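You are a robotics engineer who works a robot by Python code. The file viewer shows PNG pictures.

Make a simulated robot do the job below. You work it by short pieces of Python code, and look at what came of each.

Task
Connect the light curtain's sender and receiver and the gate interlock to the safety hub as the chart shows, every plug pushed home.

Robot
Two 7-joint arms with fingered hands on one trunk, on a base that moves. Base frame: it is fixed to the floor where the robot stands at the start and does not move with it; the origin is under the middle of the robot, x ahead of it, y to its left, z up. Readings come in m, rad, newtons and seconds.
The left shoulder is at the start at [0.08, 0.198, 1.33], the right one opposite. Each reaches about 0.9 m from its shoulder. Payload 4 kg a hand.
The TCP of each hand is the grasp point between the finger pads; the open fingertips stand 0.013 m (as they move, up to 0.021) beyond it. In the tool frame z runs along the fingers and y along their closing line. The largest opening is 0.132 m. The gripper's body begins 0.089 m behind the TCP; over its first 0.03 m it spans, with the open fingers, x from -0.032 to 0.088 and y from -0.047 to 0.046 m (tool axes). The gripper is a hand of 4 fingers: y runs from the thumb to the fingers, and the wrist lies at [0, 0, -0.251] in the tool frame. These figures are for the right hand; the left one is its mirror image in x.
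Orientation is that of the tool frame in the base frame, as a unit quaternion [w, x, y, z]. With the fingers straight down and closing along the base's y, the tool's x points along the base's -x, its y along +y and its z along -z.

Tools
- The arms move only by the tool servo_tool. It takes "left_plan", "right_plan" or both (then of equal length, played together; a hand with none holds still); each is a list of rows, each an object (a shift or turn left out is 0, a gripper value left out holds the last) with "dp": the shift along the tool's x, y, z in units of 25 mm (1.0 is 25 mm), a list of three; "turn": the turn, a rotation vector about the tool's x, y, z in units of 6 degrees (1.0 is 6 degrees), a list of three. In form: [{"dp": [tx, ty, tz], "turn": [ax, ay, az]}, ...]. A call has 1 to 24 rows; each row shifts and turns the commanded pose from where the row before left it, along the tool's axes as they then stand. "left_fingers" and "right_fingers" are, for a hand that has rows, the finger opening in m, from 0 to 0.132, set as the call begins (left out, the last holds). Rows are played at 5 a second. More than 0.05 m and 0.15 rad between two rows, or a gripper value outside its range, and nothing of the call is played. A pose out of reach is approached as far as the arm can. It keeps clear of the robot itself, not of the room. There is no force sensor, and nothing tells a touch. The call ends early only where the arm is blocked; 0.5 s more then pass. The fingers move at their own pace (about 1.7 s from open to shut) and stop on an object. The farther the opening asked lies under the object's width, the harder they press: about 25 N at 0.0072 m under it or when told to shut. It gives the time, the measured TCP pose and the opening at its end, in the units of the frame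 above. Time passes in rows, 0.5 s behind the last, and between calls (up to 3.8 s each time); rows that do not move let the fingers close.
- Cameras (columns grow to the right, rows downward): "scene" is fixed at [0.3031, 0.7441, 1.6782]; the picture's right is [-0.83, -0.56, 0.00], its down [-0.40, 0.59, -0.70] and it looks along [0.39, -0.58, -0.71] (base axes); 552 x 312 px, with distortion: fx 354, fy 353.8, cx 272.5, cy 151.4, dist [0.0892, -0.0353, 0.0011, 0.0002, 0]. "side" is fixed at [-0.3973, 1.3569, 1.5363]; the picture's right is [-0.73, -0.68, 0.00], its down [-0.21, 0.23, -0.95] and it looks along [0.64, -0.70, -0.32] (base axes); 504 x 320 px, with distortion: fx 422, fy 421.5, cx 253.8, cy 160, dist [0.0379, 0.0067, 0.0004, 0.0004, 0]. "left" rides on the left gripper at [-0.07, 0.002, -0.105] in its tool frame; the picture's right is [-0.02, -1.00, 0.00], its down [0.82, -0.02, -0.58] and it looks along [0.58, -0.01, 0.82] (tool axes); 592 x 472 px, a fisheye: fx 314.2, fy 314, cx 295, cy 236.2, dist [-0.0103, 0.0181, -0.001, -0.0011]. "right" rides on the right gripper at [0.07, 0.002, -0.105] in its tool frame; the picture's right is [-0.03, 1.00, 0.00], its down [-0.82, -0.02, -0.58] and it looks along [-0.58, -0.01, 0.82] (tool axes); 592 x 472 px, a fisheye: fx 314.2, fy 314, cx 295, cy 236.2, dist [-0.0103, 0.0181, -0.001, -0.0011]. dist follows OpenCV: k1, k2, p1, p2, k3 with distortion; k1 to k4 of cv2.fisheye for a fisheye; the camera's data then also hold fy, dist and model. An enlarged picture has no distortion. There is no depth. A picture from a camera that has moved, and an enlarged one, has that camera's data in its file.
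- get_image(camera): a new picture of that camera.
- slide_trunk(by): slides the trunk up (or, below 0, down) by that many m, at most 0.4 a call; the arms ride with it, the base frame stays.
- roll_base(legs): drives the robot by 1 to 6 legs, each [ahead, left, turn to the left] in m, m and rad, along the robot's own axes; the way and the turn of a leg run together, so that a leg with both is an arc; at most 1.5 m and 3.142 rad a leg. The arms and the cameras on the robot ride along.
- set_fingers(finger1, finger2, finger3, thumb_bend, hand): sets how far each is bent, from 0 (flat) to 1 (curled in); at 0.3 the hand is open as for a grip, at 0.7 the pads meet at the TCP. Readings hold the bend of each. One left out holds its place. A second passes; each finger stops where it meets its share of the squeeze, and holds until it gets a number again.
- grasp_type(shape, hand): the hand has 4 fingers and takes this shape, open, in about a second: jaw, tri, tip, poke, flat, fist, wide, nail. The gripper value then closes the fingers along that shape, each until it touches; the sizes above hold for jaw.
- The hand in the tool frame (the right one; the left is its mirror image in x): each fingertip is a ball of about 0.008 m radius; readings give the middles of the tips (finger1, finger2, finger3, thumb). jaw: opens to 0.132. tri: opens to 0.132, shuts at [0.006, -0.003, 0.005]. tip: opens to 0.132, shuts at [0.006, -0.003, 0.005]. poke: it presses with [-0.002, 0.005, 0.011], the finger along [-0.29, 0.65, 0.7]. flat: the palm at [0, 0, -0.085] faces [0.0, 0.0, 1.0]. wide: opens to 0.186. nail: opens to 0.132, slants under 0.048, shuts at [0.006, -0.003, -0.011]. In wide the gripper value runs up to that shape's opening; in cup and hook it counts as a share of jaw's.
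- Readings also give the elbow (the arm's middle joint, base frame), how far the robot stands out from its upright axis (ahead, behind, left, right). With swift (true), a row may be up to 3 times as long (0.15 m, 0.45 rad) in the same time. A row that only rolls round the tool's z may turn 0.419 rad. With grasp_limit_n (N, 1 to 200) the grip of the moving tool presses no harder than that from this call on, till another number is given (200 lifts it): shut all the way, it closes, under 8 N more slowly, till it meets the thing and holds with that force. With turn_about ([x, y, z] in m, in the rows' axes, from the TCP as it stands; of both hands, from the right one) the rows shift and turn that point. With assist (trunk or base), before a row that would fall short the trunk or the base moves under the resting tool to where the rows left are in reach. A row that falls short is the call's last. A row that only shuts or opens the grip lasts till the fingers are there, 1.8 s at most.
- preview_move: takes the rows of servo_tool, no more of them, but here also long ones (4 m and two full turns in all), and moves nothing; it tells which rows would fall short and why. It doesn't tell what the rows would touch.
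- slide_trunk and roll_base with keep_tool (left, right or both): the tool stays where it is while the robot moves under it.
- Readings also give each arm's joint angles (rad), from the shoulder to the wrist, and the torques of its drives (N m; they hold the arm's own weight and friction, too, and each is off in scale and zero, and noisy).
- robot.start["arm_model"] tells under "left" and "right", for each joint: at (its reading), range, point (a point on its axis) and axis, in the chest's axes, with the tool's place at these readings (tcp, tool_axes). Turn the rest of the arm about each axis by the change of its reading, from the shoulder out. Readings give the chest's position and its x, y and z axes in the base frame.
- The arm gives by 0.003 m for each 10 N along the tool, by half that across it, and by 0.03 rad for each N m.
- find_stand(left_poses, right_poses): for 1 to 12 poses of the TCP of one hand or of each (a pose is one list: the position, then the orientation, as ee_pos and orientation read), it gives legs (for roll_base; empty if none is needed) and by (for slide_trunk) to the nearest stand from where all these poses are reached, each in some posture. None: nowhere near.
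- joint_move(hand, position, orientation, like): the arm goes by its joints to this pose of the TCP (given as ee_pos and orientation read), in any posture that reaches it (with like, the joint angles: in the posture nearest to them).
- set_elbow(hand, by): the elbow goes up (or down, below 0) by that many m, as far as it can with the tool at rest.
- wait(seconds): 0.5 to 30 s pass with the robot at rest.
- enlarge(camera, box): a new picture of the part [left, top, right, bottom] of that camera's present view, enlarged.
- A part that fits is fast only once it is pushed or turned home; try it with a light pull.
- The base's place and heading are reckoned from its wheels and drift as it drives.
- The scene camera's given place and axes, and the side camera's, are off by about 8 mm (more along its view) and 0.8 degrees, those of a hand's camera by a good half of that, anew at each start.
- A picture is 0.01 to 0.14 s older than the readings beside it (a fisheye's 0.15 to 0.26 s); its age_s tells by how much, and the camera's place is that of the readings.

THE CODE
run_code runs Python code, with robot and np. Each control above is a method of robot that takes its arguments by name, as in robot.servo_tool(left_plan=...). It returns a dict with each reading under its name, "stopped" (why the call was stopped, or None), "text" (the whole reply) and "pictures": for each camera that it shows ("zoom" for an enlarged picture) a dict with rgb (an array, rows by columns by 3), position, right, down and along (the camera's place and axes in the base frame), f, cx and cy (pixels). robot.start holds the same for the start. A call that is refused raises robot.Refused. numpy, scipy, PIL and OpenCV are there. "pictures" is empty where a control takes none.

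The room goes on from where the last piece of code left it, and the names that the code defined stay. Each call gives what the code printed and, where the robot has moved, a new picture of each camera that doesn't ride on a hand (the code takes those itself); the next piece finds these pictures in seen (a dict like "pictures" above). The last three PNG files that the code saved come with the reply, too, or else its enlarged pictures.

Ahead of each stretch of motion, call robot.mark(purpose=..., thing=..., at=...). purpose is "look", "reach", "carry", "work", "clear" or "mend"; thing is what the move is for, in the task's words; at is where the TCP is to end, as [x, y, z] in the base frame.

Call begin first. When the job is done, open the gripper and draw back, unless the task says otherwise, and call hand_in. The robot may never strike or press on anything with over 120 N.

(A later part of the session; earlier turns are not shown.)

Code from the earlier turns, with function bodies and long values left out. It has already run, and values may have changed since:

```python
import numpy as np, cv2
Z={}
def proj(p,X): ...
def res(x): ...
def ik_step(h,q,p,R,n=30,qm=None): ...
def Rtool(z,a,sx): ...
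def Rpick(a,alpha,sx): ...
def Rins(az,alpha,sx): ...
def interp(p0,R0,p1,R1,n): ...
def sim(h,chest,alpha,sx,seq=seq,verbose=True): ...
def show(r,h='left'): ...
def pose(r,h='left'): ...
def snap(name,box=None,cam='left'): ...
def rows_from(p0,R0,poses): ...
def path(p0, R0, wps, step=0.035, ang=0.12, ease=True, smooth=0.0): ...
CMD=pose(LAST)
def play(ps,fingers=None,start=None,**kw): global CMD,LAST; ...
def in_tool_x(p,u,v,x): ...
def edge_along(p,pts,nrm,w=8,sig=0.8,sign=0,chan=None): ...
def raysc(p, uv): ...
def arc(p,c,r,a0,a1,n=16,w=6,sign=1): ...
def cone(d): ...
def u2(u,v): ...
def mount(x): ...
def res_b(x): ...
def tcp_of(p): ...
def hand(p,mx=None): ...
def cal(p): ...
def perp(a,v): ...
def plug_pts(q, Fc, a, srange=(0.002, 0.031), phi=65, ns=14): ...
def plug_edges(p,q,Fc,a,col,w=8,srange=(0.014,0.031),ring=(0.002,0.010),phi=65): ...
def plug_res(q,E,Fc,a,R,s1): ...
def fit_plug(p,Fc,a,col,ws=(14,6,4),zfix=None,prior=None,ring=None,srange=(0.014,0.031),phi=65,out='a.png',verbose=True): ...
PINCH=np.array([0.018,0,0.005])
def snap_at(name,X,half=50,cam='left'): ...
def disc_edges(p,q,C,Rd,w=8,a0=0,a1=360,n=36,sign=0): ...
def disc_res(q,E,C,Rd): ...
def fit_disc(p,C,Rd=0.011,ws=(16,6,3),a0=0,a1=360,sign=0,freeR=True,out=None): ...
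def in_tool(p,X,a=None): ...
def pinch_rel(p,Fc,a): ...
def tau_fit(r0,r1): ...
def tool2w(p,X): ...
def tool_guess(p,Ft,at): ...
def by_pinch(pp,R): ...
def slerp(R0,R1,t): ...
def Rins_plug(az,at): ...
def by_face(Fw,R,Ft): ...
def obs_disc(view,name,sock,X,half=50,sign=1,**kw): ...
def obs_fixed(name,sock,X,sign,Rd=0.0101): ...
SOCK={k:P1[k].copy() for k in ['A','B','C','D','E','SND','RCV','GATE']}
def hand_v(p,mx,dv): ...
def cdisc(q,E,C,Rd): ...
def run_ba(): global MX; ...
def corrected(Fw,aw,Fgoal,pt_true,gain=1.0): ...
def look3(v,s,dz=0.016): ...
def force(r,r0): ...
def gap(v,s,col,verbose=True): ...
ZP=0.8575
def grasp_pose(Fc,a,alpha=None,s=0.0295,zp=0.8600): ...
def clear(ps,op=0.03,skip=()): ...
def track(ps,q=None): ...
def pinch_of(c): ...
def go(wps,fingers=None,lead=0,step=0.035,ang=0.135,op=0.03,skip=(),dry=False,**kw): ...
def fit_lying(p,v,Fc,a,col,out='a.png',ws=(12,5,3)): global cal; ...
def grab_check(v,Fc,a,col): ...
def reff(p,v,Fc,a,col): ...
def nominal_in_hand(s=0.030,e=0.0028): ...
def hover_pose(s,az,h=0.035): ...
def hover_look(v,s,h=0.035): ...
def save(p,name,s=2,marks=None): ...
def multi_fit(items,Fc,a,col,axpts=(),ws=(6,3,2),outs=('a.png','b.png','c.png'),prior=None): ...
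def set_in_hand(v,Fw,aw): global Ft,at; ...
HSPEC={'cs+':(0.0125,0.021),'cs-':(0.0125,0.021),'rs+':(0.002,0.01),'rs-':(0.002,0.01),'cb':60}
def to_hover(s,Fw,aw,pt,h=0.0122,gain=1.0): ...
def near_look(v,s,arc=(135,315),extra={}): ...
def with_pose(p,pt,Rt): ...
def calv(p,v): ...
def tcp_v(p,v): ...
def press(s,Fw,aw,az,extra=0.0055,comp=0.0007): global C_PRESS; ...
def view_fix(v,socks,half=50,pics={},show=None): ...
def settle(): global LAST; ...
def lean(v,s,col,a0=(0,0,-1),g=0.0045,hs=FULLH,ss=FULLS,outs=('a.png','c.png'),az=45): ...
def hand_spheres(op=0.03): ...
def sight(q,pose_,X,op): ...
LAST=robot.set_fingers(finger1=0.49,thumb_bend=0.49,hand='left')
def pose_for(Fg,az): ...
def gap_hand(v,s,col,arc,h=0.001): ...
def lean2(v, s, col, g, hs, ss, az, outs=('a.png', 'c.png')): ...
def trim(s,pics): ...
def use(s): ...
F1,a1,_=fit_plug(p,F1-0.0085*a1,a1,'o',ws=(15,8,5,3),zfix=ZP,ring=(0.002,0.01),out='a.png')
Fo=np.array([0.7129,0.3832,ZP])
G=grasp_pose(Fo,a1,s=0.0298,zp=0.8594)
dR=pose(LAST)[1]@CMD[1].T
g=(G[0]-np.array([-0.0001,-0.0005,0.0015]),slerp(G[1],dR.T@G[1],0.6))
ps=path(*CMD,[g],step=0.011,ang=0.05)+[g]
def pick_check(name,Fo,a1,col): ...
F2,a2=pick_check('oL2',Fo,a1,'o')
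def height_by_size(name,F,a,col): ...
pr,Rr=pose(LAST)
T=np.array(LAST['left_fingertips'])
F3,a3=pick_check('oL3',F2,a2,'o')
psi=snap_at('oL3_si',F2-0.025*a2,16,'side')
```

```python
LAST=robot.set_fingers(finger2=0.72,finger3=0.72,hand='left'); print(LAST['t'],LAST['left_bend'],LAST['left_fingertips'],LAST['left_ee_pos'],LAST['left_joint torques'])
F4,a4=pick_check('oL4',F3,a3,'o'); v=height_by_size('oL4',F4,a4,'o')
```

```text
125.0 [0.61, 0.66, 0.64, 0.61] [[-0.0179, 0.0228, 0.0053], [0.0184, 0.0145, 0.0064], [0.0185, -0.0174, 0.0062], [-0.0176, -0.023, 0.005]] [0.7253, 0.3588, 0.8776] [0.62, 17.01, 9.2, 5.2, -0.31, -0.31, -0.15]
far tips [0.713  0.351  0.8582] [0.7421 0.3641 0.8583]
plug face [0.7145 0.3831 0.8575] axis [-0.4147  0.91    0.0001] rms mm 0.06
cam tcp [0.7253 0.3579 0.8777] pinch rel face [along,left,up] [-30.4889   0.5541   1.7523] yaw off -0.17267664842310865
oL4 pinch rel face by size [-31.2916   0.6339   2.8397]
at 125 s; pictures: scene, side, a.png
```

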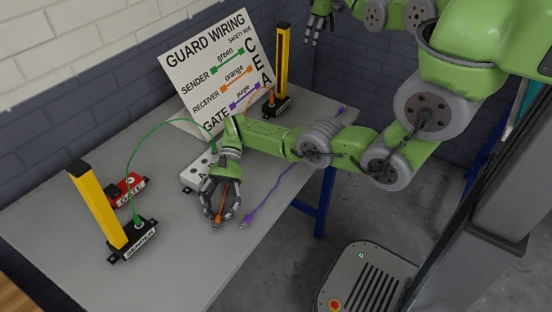

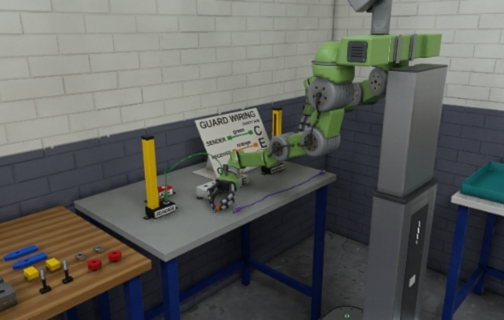

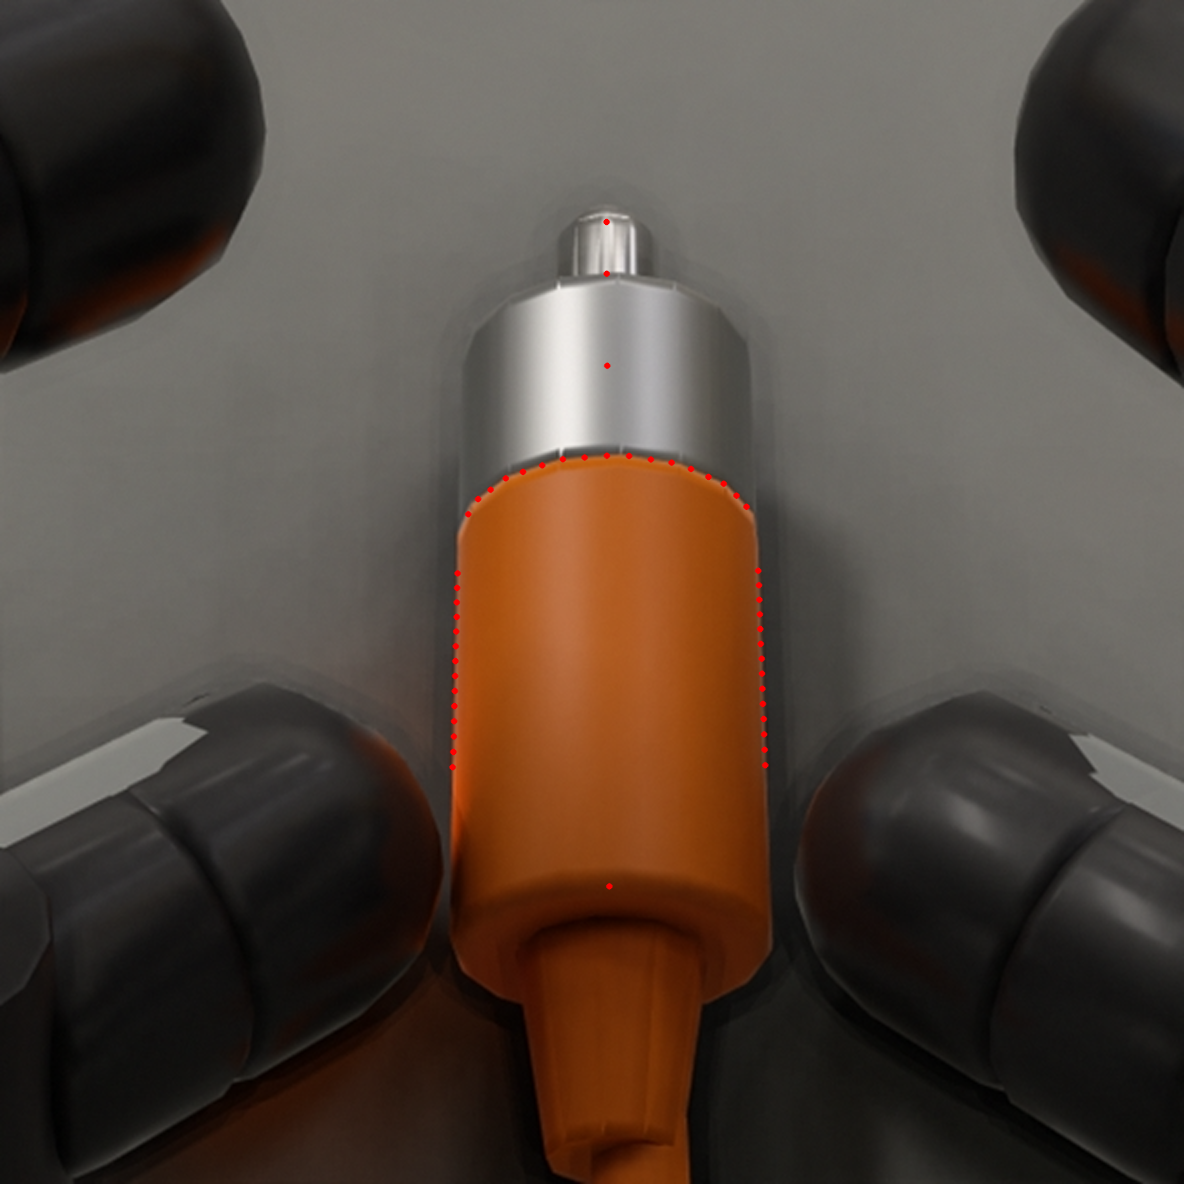

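```python
settle(); print(LAST['t'],LAST['left_bend'],LAST['left_fingertips'],LAST['left_ee_pos'],LAST['left_joint torques'])
F4,a4=pick_check('oL4',F4,a4,'o'); v=height_by_size('oL4',F4,a4,'o')
```

```text
125.5 [0.61, 0.66, 0.64, 0.61] [[-0.0179, 0.0228, 0.0053], [0.0184, 0.0145, 0.0064], [0.0185, -0.0174, 0.0062], [-0.0176, -0.023, 0.005]] [0.7252, 0.3588, 0.8776] [0.33, 17.4, 9.36, 5.25, -0.28, -0.39, -0.13]
far tips [0.7129 0.351  0.8582] [0.742  0.3641 0.8583]
plug face [0.7154 0.3833 0.8575] axis [-0.4174  0.9087  0.0001] rms mm 0.065
cam tcp [0.7253 0.3579 0.8777] pinch rel face [along,left,up] [-30.3934   1.4856   1.7569] yaw off -0.0048254172502011855
oL4 pinch rel face by size [-31.306    1.5816   3.0239]
at 126 s; pictures: scene, side, a.png
```

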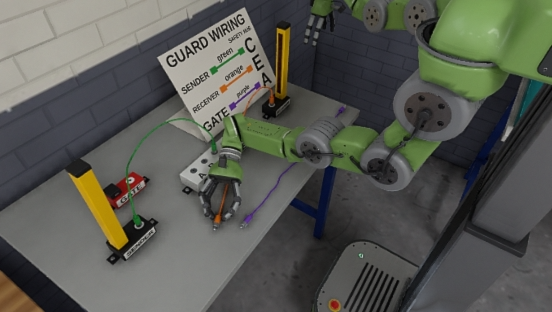

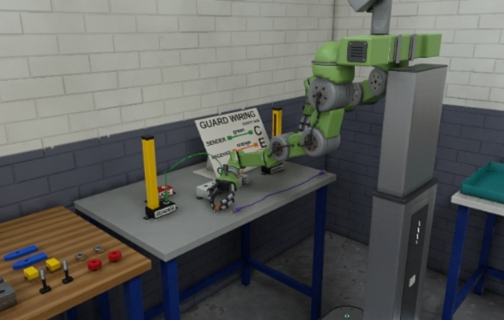

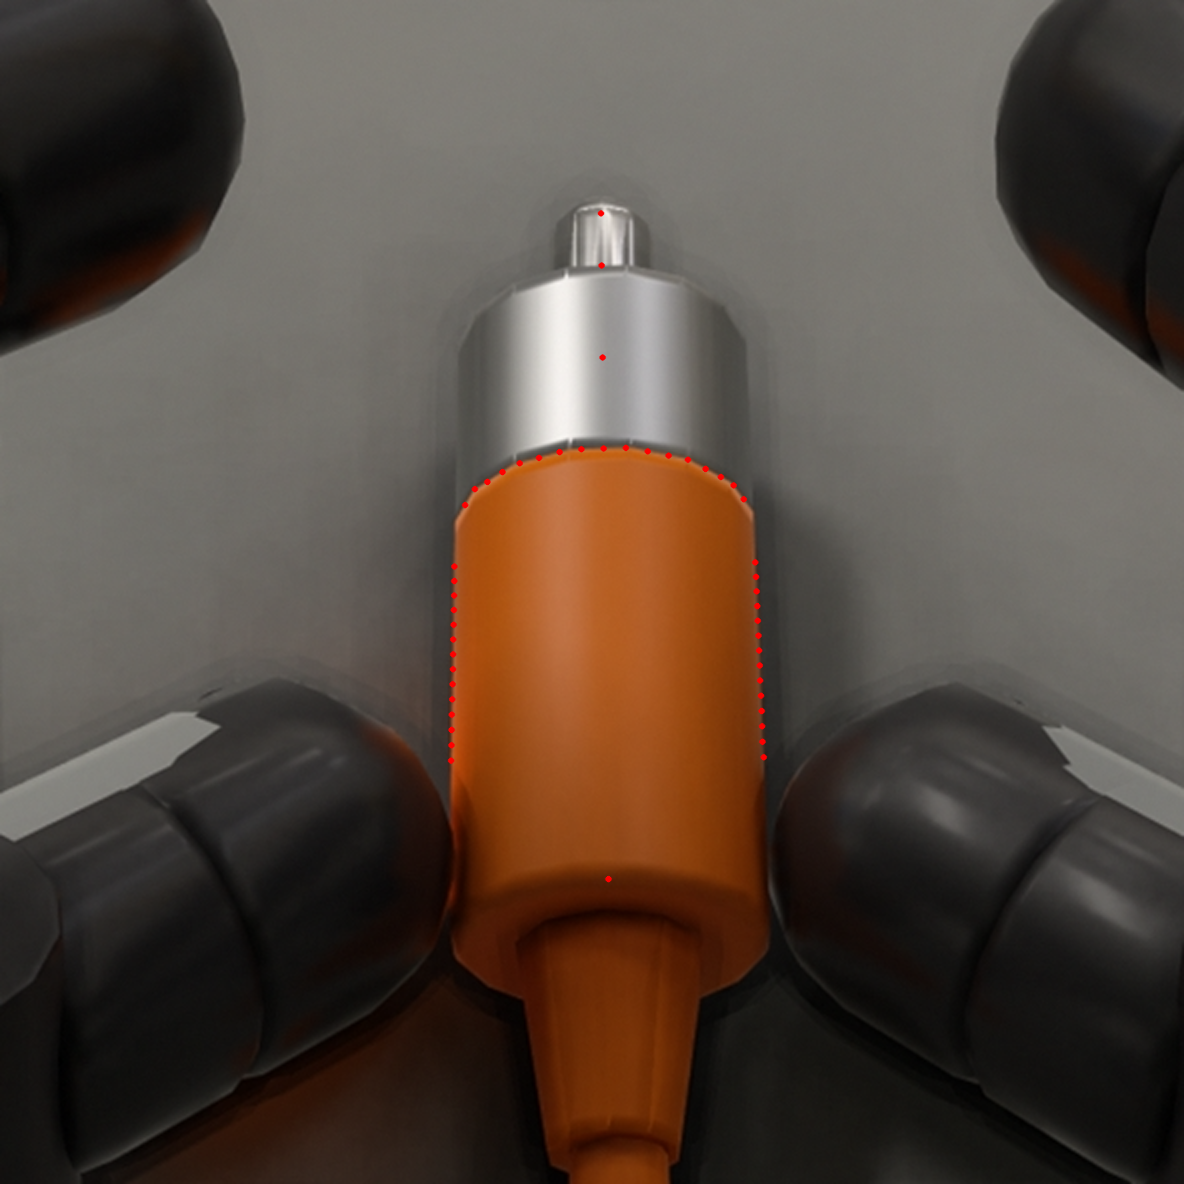

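```python
r=play([(CMD[0]+[0,0,0.0004],CMD[1])],fingers=0.0); print(r['left_bend'],r['left_fingertips'])
LAST=robot.set_fingers(finger1=0.6,thumb_bend=0.6,hand='left'); print(LAST['t'],LAST['left_bend'],LAST['left_fingertips'],LAST['left_ee_pos'])
F5,a5=pick_check('oL5',F4,a4,'o'); v=height_by_size('oL5',F5,a5,'o')
pt,Rt=tcp_of(Z['oL5']); Ft,at=Rt.T@(F5-pt),Rt.T@a5; print(Ft,at)
```

```text
t 127.0 stopped None pos [0.7248 0.3594 0.876 ] err mm [ 0.7 -0.3  1.1] rot err deg [ 0.27 -0.08 -0.24] w 0.0003
   q [-0.089, 0.202, 0.815, 0.271, -0.049, -2.419, -1.712] tau [0.0, 18.66, 9.59, 5.68, -0.52, -0.54, -0.14] chest [0.2646, -0.0027, 1.3278]
[0.7, 0.68, 0.66, 0.7] [[-0.0176, 0.0066, 0.005], [0.0186, 0.0122, 0.0048], [0.018, -0.0141, 0.0062], [-0.0181, -0.004, 0.005]]
128.0 [0.6, 0.69, 0.67, 0.6] [[-0.0173, 0.0245, 0.0044], [0.0176, 0.0112, 0.0054], [0.0177, -0.0128, 0.0051], [-0.0172, -0.0245, 0.0055]] [0.7248, 0.3594, 0.8758]
far tips [0.7157 0.3524 0.8576] [0.7376 0.3621 0.8576]
plug face [0.7139 0.3806 0.8575] axis [-0.4439  0.8961  0.0001] rms mm 0.131
cam tcp [0.7241 0.3576 0.8762] pinch rel face [along,left,up] [-28.2084   1.1407   0.3175] yaw off 1.670310154599199
oL5 pinch rel face by size [-29.7574   0.9791   2.4614]
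[ 0.0063 -0.0003  0.0307] [-0.4247  0.0291  0.9048]
at 128 s; pictures: scene, side, a.png
```

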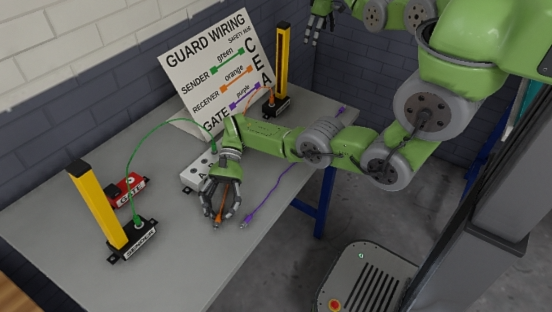

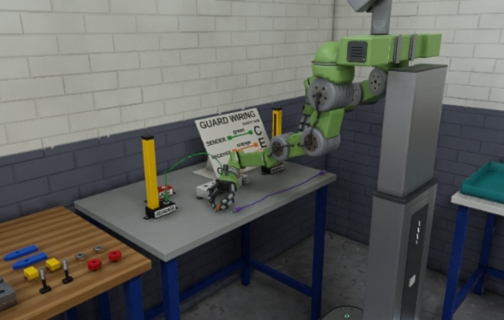

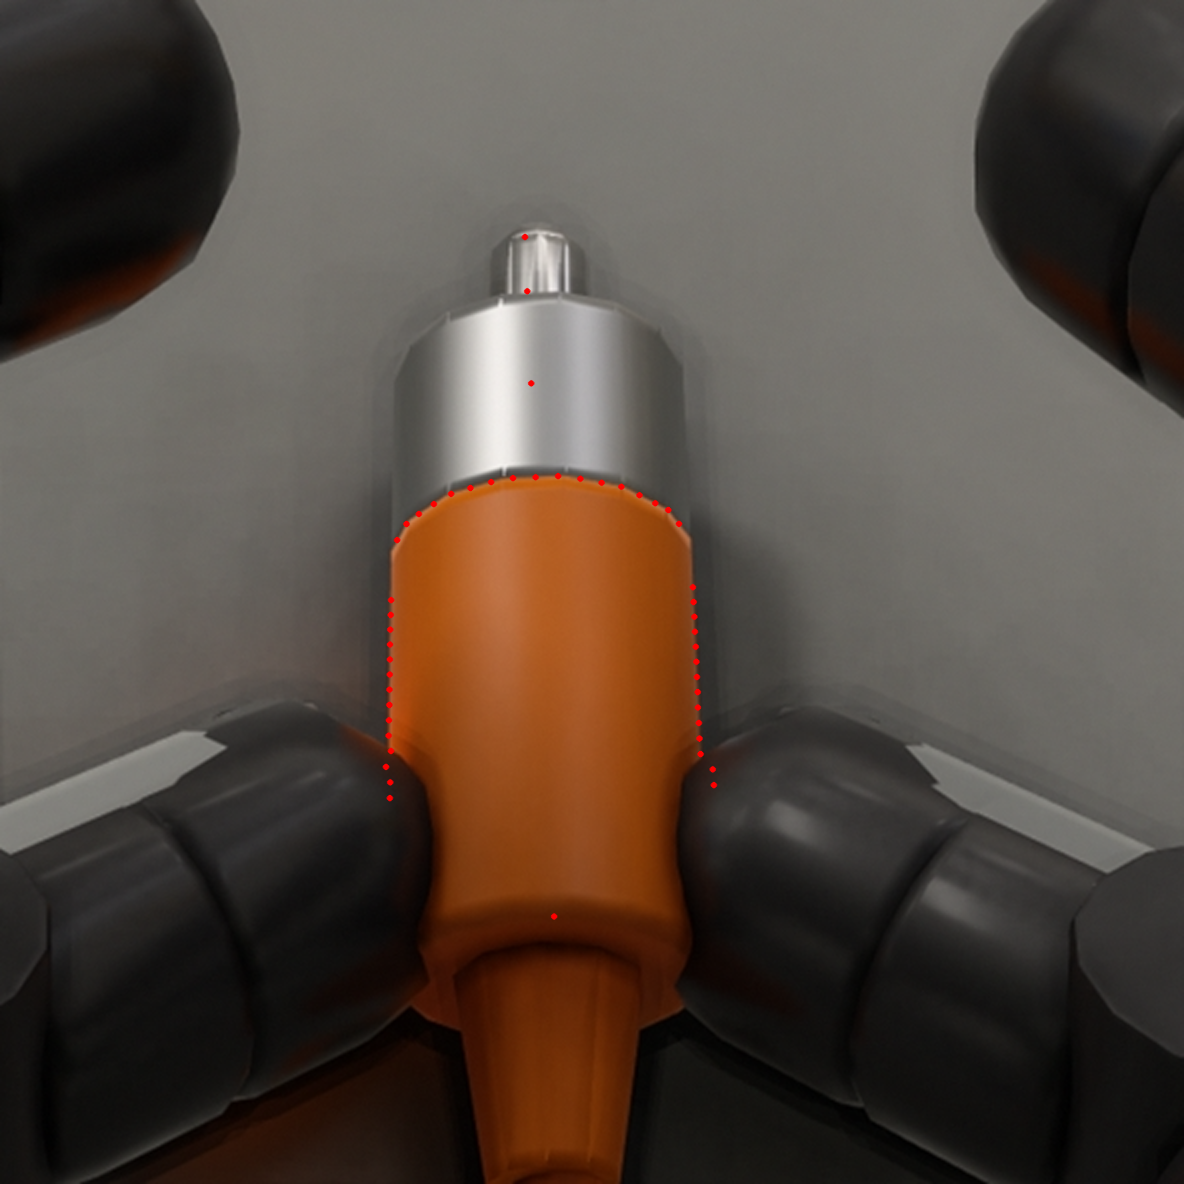

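```python
p=Z['oL5']; F5,a5,_=fit_plug(p,F5,a4,'o',ws=(12,5,3),zfix=ZP-0.0008,ring=None,srange=(0.013,0.021),out=None); pt,Rt=tcp_of(p); Ft,at=Rt.T@(F5-pt),Rt.T@a5; print(Ft,at)
AZ=22; OP=(0.012,0.034)
pE=[snap_at('E0_si',SOCK['E'],18,'side'),snap_at('E0_sc',SOCK['E'],25,'scene')]
hov=hover_pose('E',AZ,0.033); up=(CMD[0]+[0.002,-0.005,0.045],CMD[1]); mid=(np.array([0.785,0.215,0.995]),slerp(CMD[1],hov[1],0.55)); m2=(hov[0]+[-0.018,0.008,0.012],slerp(CMD[1],hov[1],0.94))
robot.mark(purpose='carry',thing='orange plug to hub socket E',at=hov[0].tolist())
r=go([up,mid,m2,hov],op=OP); settle(); print(LAST['left_bend'],LAST['left_fingertips'])
view_fix('y1',{'E':{}})
Fw,aw=hover_look('y1','E',0.033); print(Fw-SOCK['E'],aw)
```

```text
plug face [0.714  0.3813 0.8567] axis [-0.4236  0.9059  0.0001] rms mm 0.072
[ 0.0068 -0.0007  0.0316] [-0.4249  0.0066  0.9052]
rows 18 clear {'table': (np.float64(18.0), 0, [0.018, -0.014, 0.005]), 'plugC': (np.float64(21.4), 0, [0.0, 0.0, -0.215])}
t 132.1 stopped None pos [0.8567 0.0978 0.9502] err mm [-0.2  0.2  3. ] rot err deg [ 0.13  0.14 -0.02] w 0.0337
   q [-0.323, -0.195, 1.344, 0.703, 0.29, -1.833, -0.318] tau [-0.04, 16.39, 11.7, 7.7, -0.44, 0.16, -0.19] chest [0.2633, -0.0026, 1.3287]
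    [0.6, 0.69, 0.67, 0.6] [[-0.0182, 0.0246, 0.0048], [0.0176, 0.0112, 0.0054], [0.0177, -0.0128, 0.0051], [-0.0172, -0.0245, 0.0055]]
[0.6, 0.69, 0.67, 0.6] [[-0.0182, 0.0246, 0.0048], [0.0176, 0.0112, 0.0054], [0.0177, -0.0128, 0.0051], [-0.0172, -0.0245, 0.0055]]
disc [0.8756 0.1051 0.8898] R mm 10.007 rms mm 0.033
view y1 [ 0.1059 -0.1032  0.6379] [0.019  0.012  0.0005] cost 3.6 true-cmd [ 0.8893 -0.5111  3.2363]
[-0.0001  0.0004  0.0343] [-0.0007  0.0033 -1.    ]
at 133 s; pictures: scene, side, a.png, b.png, c.png
```

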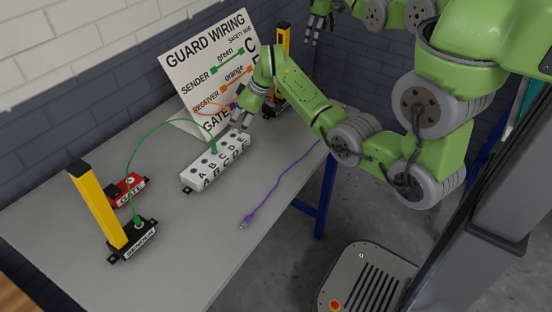

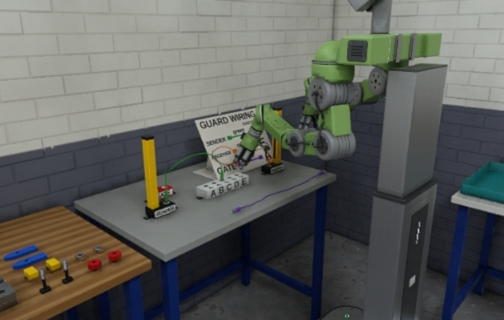

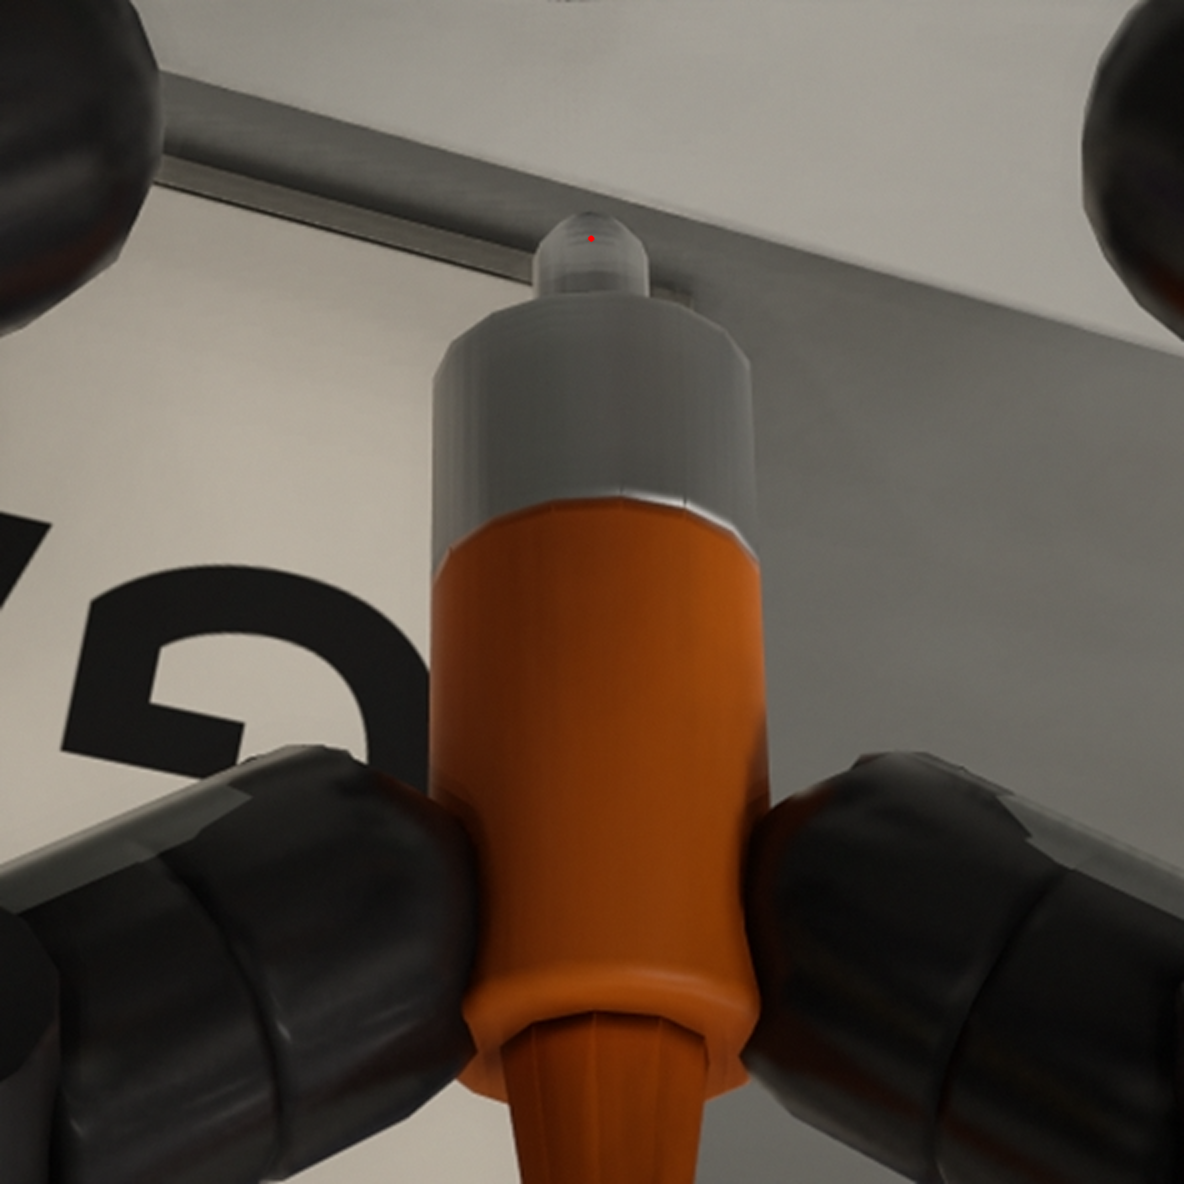

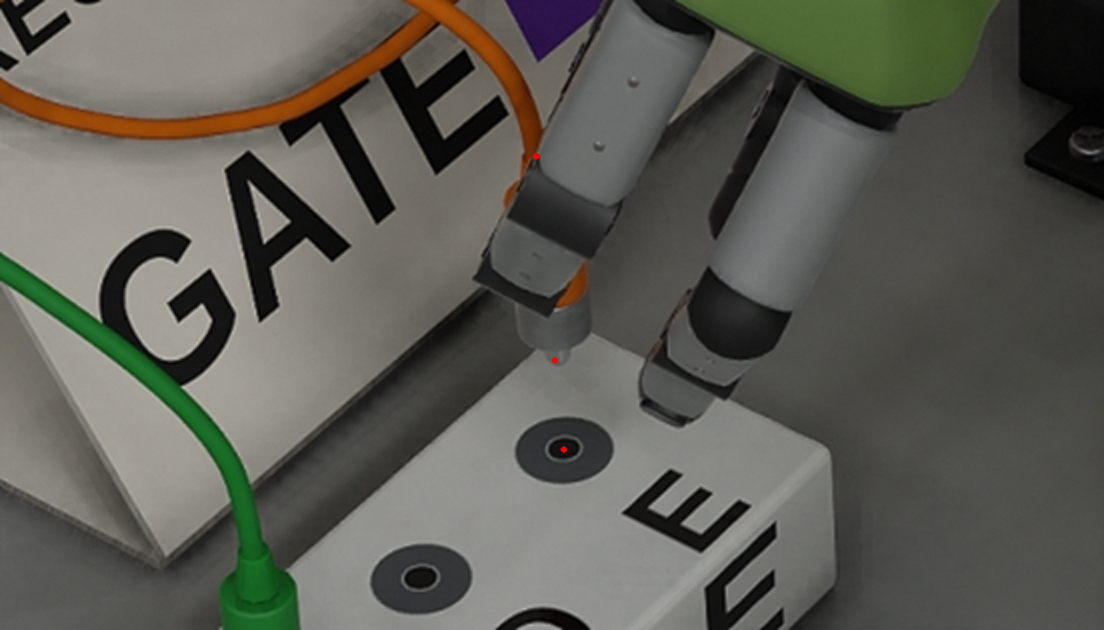

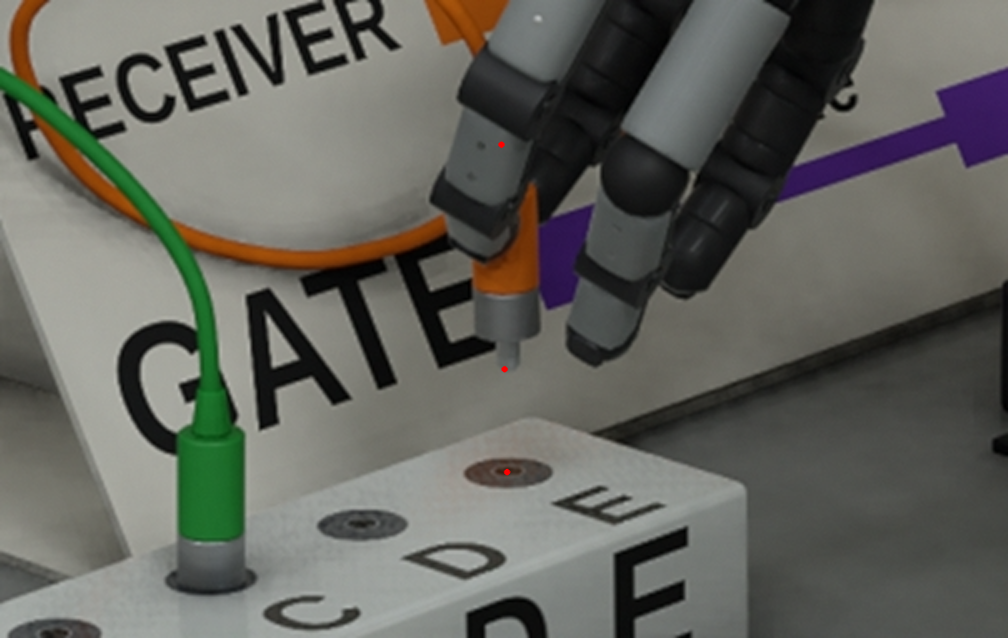

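```python
trim('E',[Z['y1_si'],Z['y1_sc']])
ph,psc,psi=Z['y1_p'],Z['y1_sc'],Z['y1_si']; qh,qsc,qsi=[calv(p,'y1') for p in (ph,psc,psi)]
def frame(az):
    f=np.array([np.cos(np.radians(az)),np.sin(np.radians(az)),0]); l=np.array([-f[1],f[0],0]); return f,l,np.array([f,l,[0,0,1]])
fR,lR,BR=frame(AZ)
SS4={'cs+':(0.0125,0.017),'cs-':(0.0125,0.033),'rs+':(0.002,0.009),'rs-':(0.002,0.009),'cb':45}
SC4={'cs-':(0.0125,0.017),'rs+':(0.001,0.007),'rs-':(0.002,0.009)}
Fw,aw=multi_fit([(ph,qh,HSPEC,0.00008),(psc,qsc,SC4,0.0003),(psi,qsi,SS4,0.0002)],Fw-0.0007*fR+[0,0,0.0003],aw-0.02*fR,'o',ws=(6,3,2))
print('face rel socket [fwd,left,up]',BR@(Fw-SOCK['E'])*1e3,'lean',np.degrees(-(BR@aw)[:2])); pt=set_in_hand('y1',Fw,aw)
```

```text
disc [0.8857 0.0947 0.8851] R mm 10.007 rms mm 0.033
disc [0.8767 0.1036 0.8887] R mm 10.007 rms mm 0.037
trim E {'side': array([0.2705, 0.1618, 0.2196]), 'scene': array([ 0.149 , -0.0006,  0.1088])}
face [0.8751 0.105  0.9247] axis [-0.0174 -0.0045 -0.9998] dR [-0.0943  0.0021 -0.0614] cost 33.5 sd [0.0578 0.0333 0.0439] [0.1763 0.2039]
face rel socket [fwd,left,up] [-0.473   0.2832 34.1841] lean [ 1.0181 -0.1341]
in hand [ 0.0063 -0.0006  0.0314] [-0.4415  0.0075  0.8972] theta 26.2 s 28.9 off [-1.0401  0.8346 -0.5187]
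at 133 s; pictures: a.png, b.png, c.png
```

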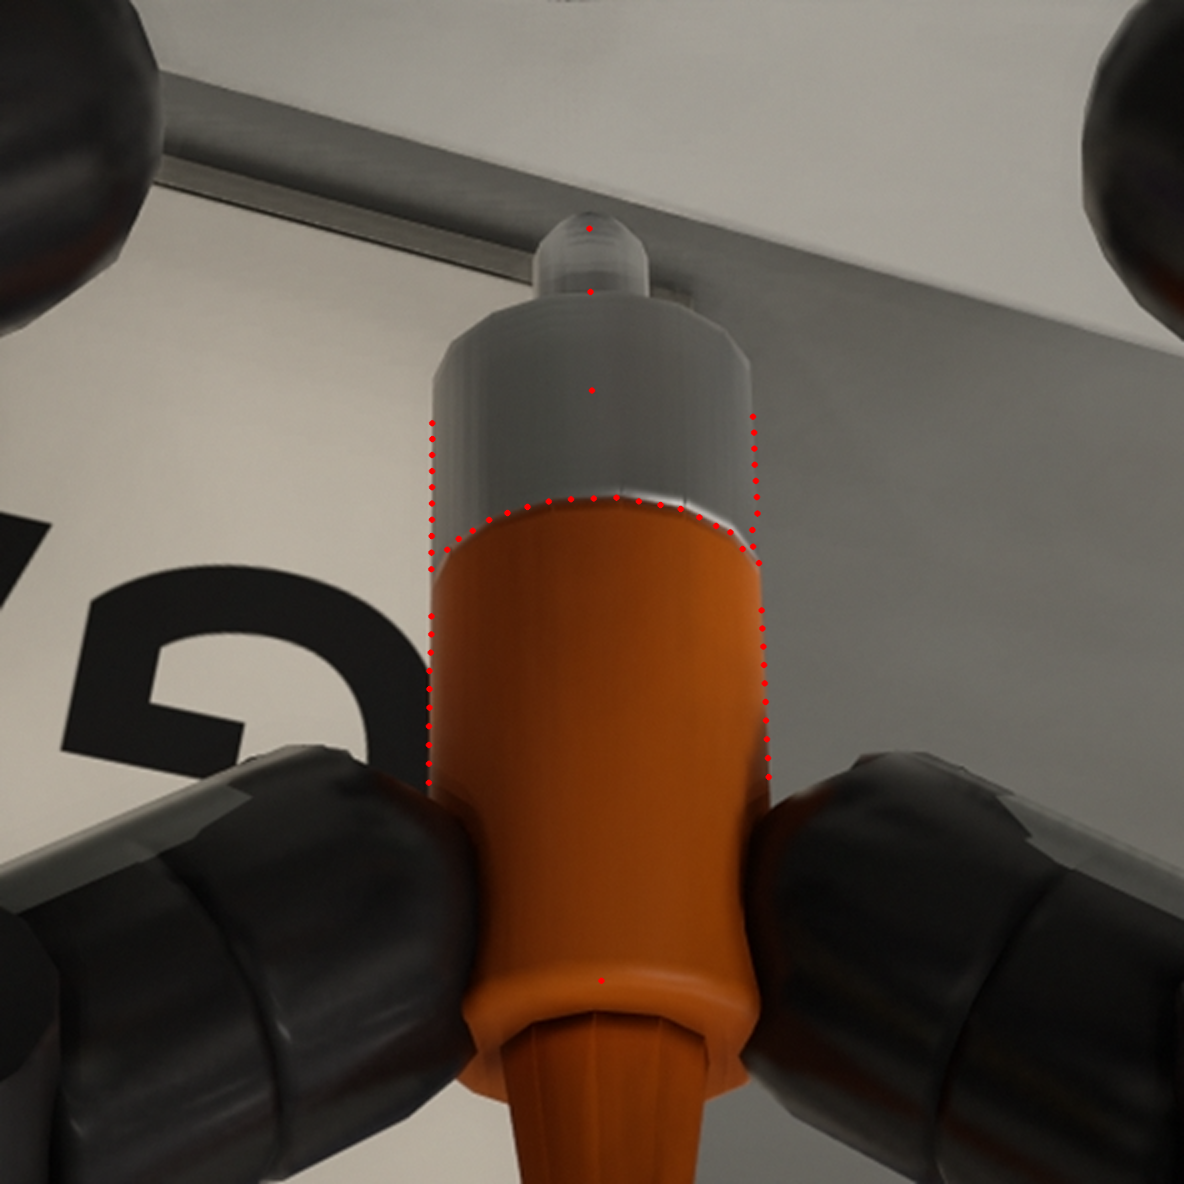

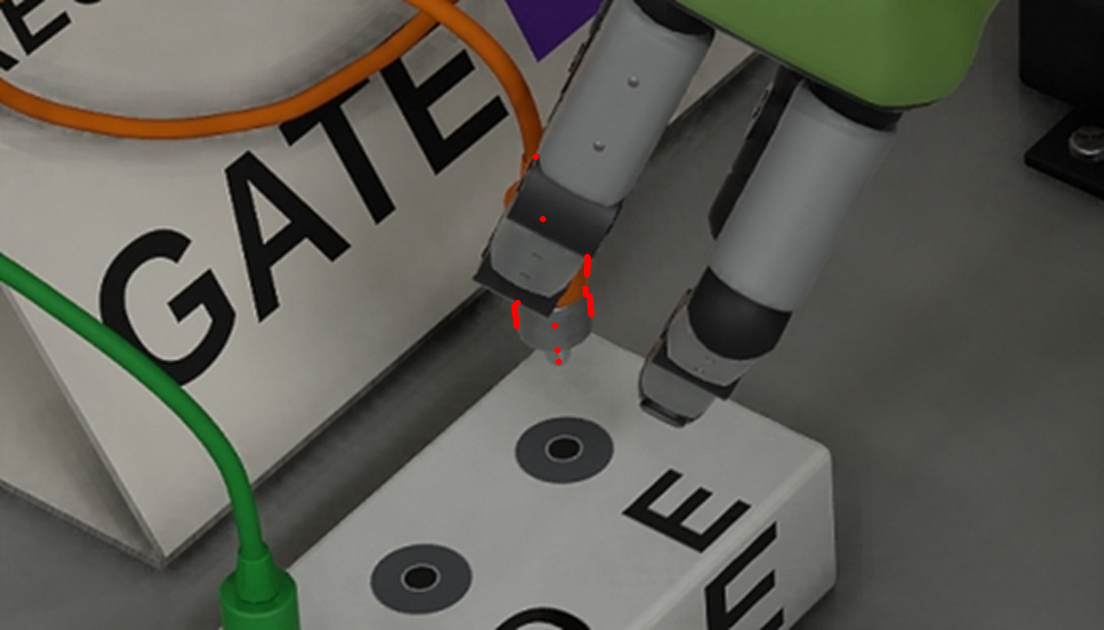

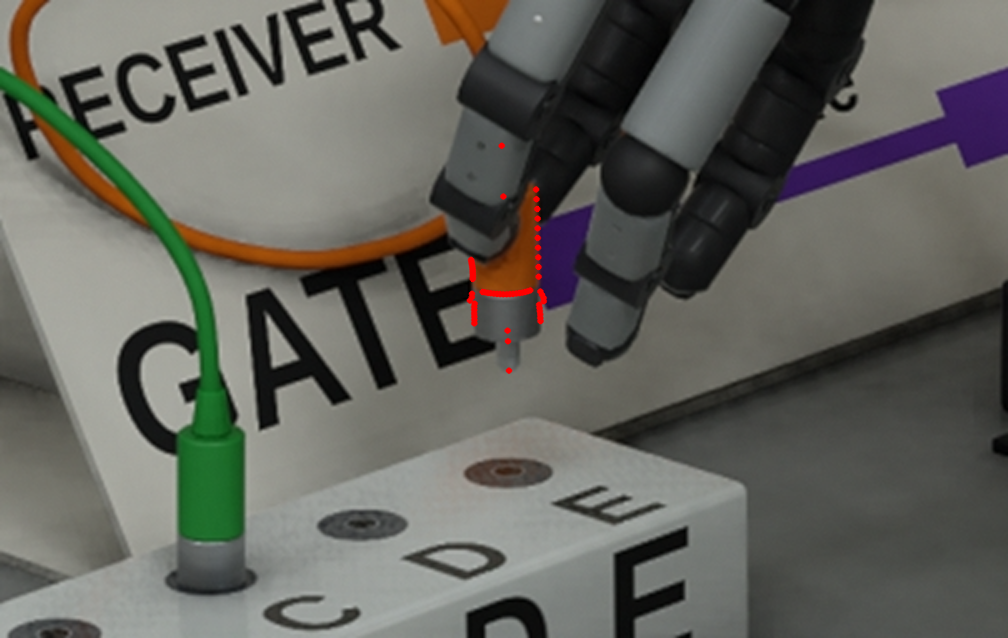

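```python
r=to_hover('E',Fw,aw,pt,h=0.0122); R_free=r
ARC=(130+AZ-45,320+AZ-45)
Fw,aw,pt=near_look('y2','E',arc=ARC)
ph,psc,psi=Z['y2_p'],Z['y2_sc'],Z['y2_si']; qh,qsc,qsi=[calv(p,'y2') for p in (ph,psc,psi)]
Fw,aw=multi_fit([(ph,qh,HSPEC,0.00008),(psi,qsi,SS4,0.0002)],Fw,aw,'o',ws=(4,3,2),outs=('a.png','c.png'))
print('face rel socket [fwd,left,up]',BR@(Fw-SOCK['E'])*1e3,'lean',np.degrees(-(BR@aw)[:2]))
```

```text
clear {'hub': (np.float64(2.8), 0, [-0.018, 0.023, 0.005])}
t 133.5 stopped None pos [0.8591 0.0966 0.928 ] err mm [ 2.1 -0.8  3.1] rot err deg [0.27 0.02 0.25] w 0.0337
   q [-0.328, -0.211, 1.295, 0.719, 0.239, -1.749, -0.335] tau [0.05, 15.43, 12.07, 7.74, -0.35, 0.05, -0.12] chest [0.2633, -0.0027, 1.3287]
disc [0.8764 0.1045 0.8895] R mm 10.007 rms mm 0.025
view y2 [-0.4801  0.5092  0.8041] [0.0074 0.0047 0.0014] cost 3.3 true-cmd [ 0.8522 -0.3741  3.8689]
pred [0.     0.0002 0.0129] [ 0.0024 -0.0003 -1.    ]
face [0.8758 0.1051 0.9031] axis [-0.0033 -0.0076 -1.    ] dR [-0.0978 -0.0876] cost 39.0 sd [0.0742 0.0405 0.0594] [0.2435 0.2583]
face rel socket [fwd,left,up] [ 0.1765  0.1218 12.6298] lean [0.3384 0.3316]
at 134 s; pictures: scene, side, b.png, a.png, c.png
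```

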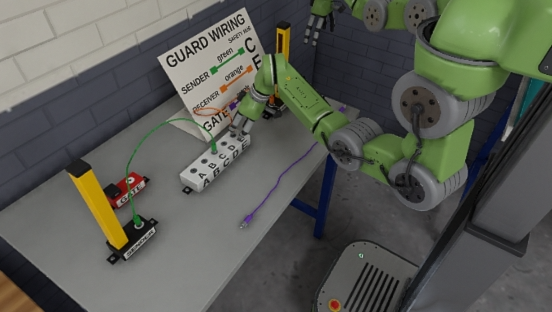

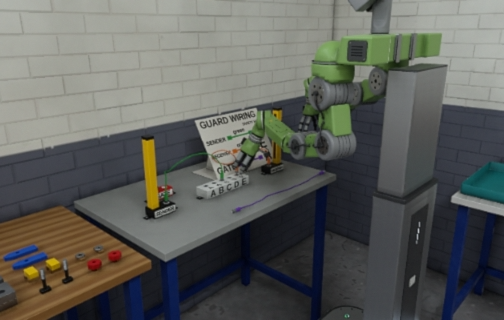

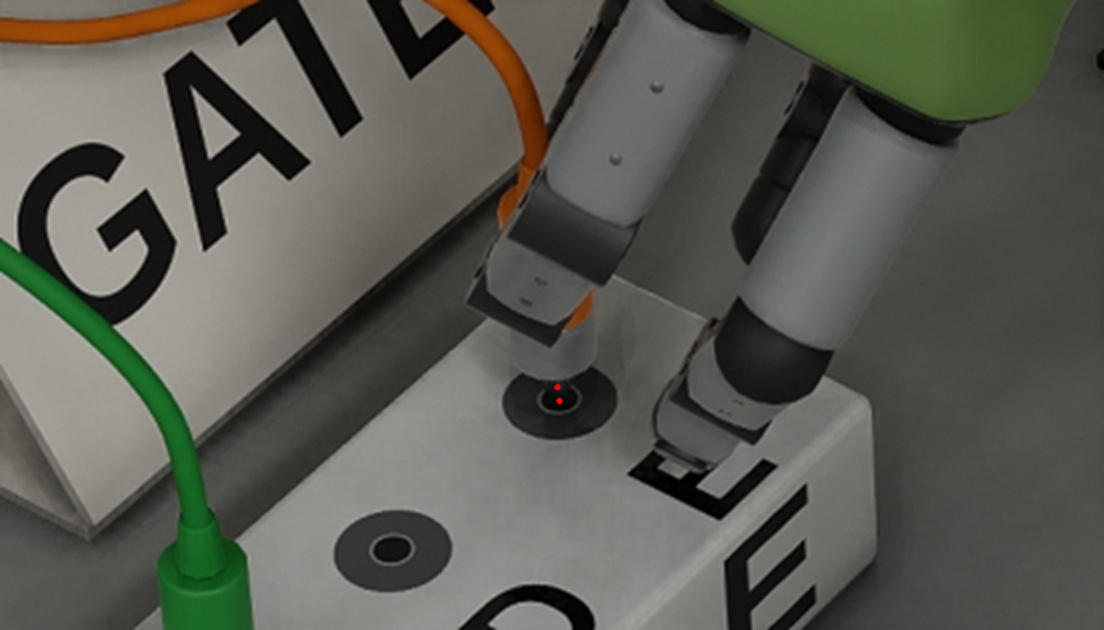

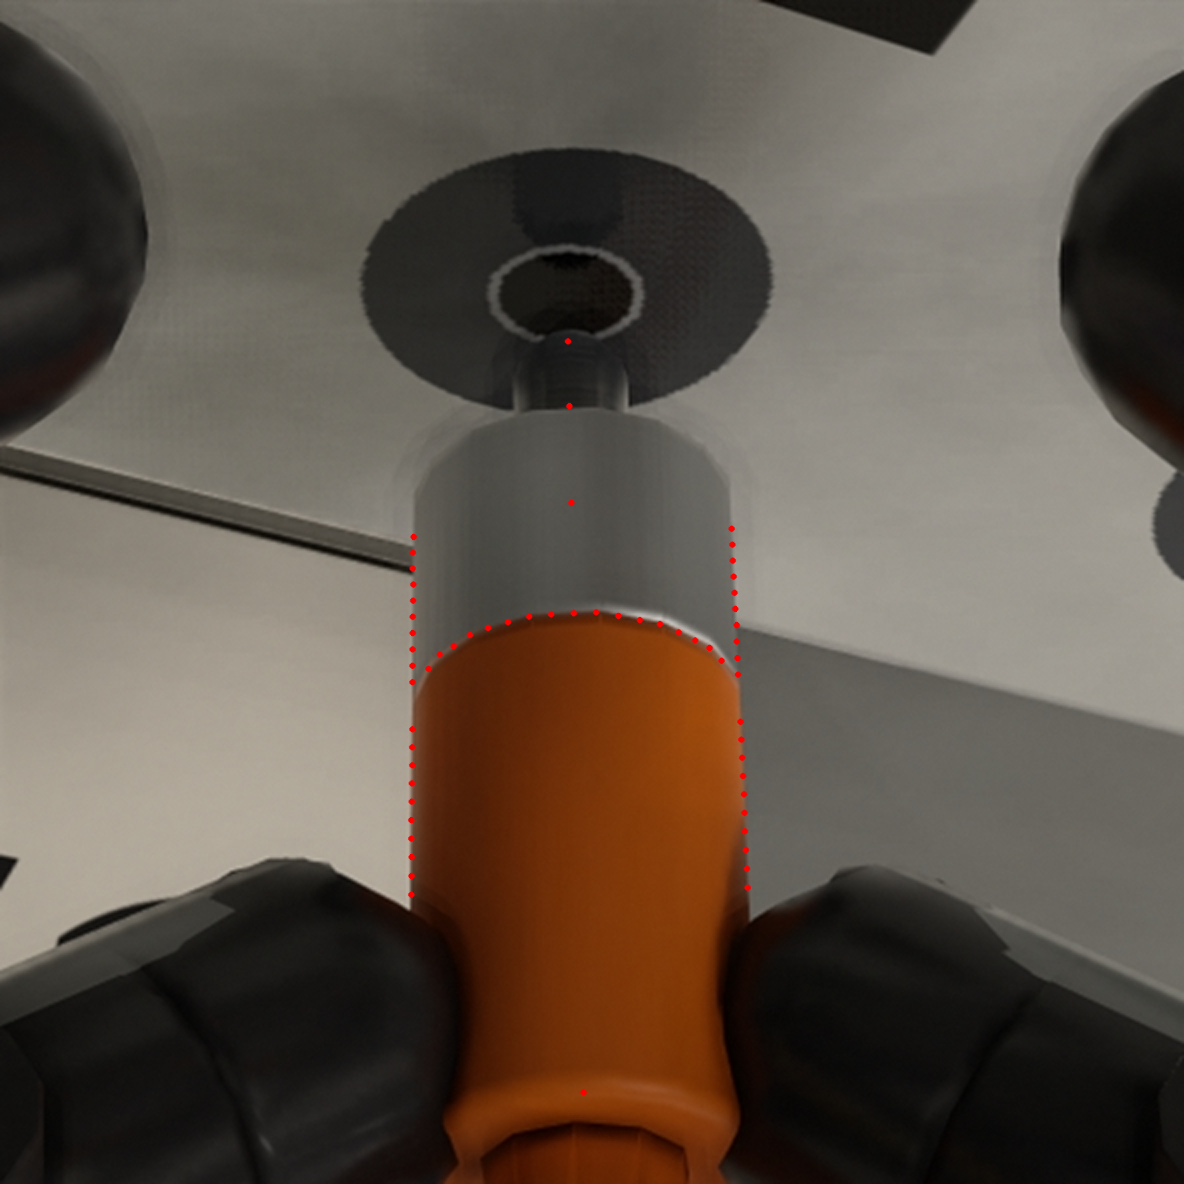

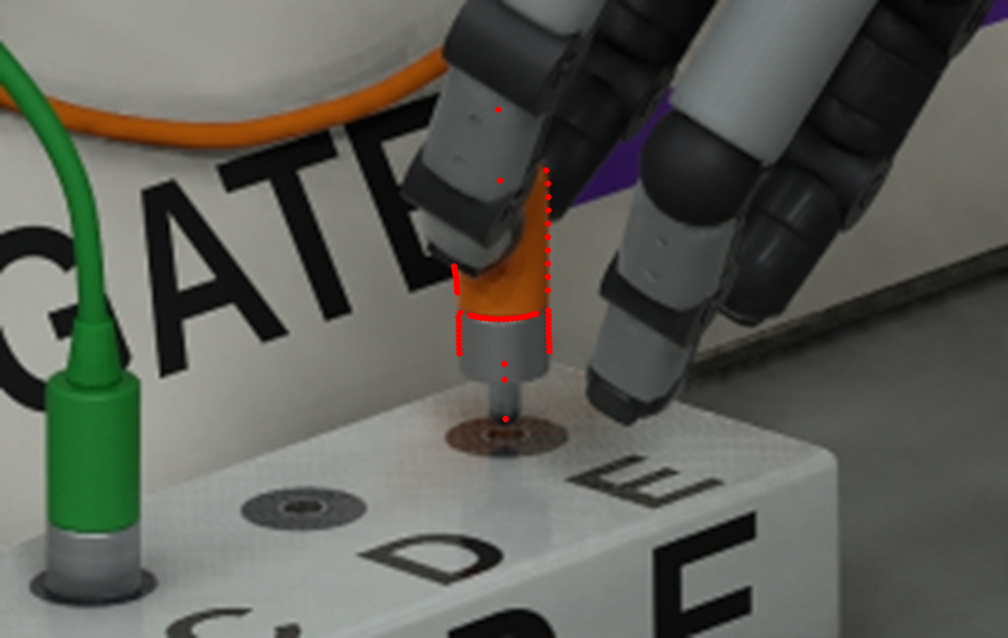

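```python
robot.mark(purpose='work',thing='orange plug into hub socket E',at=(CMD[0]+[0,0,-0.0125]).tolist())
r=press('E',Fw,aw,AZ,extra=0.0085,comp=0.0005)
look3('y3','E'); gap('y3','E','o'); g=gap_hand('y3','E','o',ARC,0.001); Fw,aw,pw=lean2('y3','E','o',g,HSPEC,SS4,AZ)
```

```text
t 135.6 stopped None pos [0.8575 0.0969 0.9147] err mm [ 1.1 -0.2 11. ] rot err deg [ 0.28 -0.94 -0.02] w 0.0337
   q [-0.33, -0.215, 1.264, 0.724, 0.206, -1.693, -0.347] tau [0.61, 6.29, 5.78, 2.45, 0.5, -0.31, -0.16] chest [0.2605, -0.0042, 1.3299]
[0.6, 0.69, 0.68, 0.6] [[-0.0182, 0.0246, 0.0048], [0.0179, 0.0109, 0.0049], [0.0177, -0.0128, 0.0051], [-0.0172, -0.0245, 0.0055]] F [-2.0192 -0.8693 14.1685]
y3 face over socket, mm (scene, side): [np.float64(0.04), np.float64(0.39)]
disc [0.8772 0.1057 0.8906] R mm 10.007 rms mm 0.023
view y3 [-1.433  -0.7603 -0.0961] [ 0.0064  0.0038 -0.0004] cost 2.5 true-cmd [ 1.5527 -0.1595 10.8845]
gap by hand camera mm 0.15
face [0.8757 0.105  0.8907] axis [ 0.0078  0.0013 -1.    ] dR [-0.097  -0.1167] cost 20.0 sd [0.06   0.0344 0.047 ] [0.184  0.2076]
[fwd,left,up] mm: face [ 0.0579 -0.0224  0.2022] lean deg [-0.444   0.0992] pinch [-1.2932  0.1626 27.7674] s 27.6 pinch-axis [-1.1374  0.1373 -0.0091]
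at 136 s; pictures: scene, side, b.png, a.png, c.png
```

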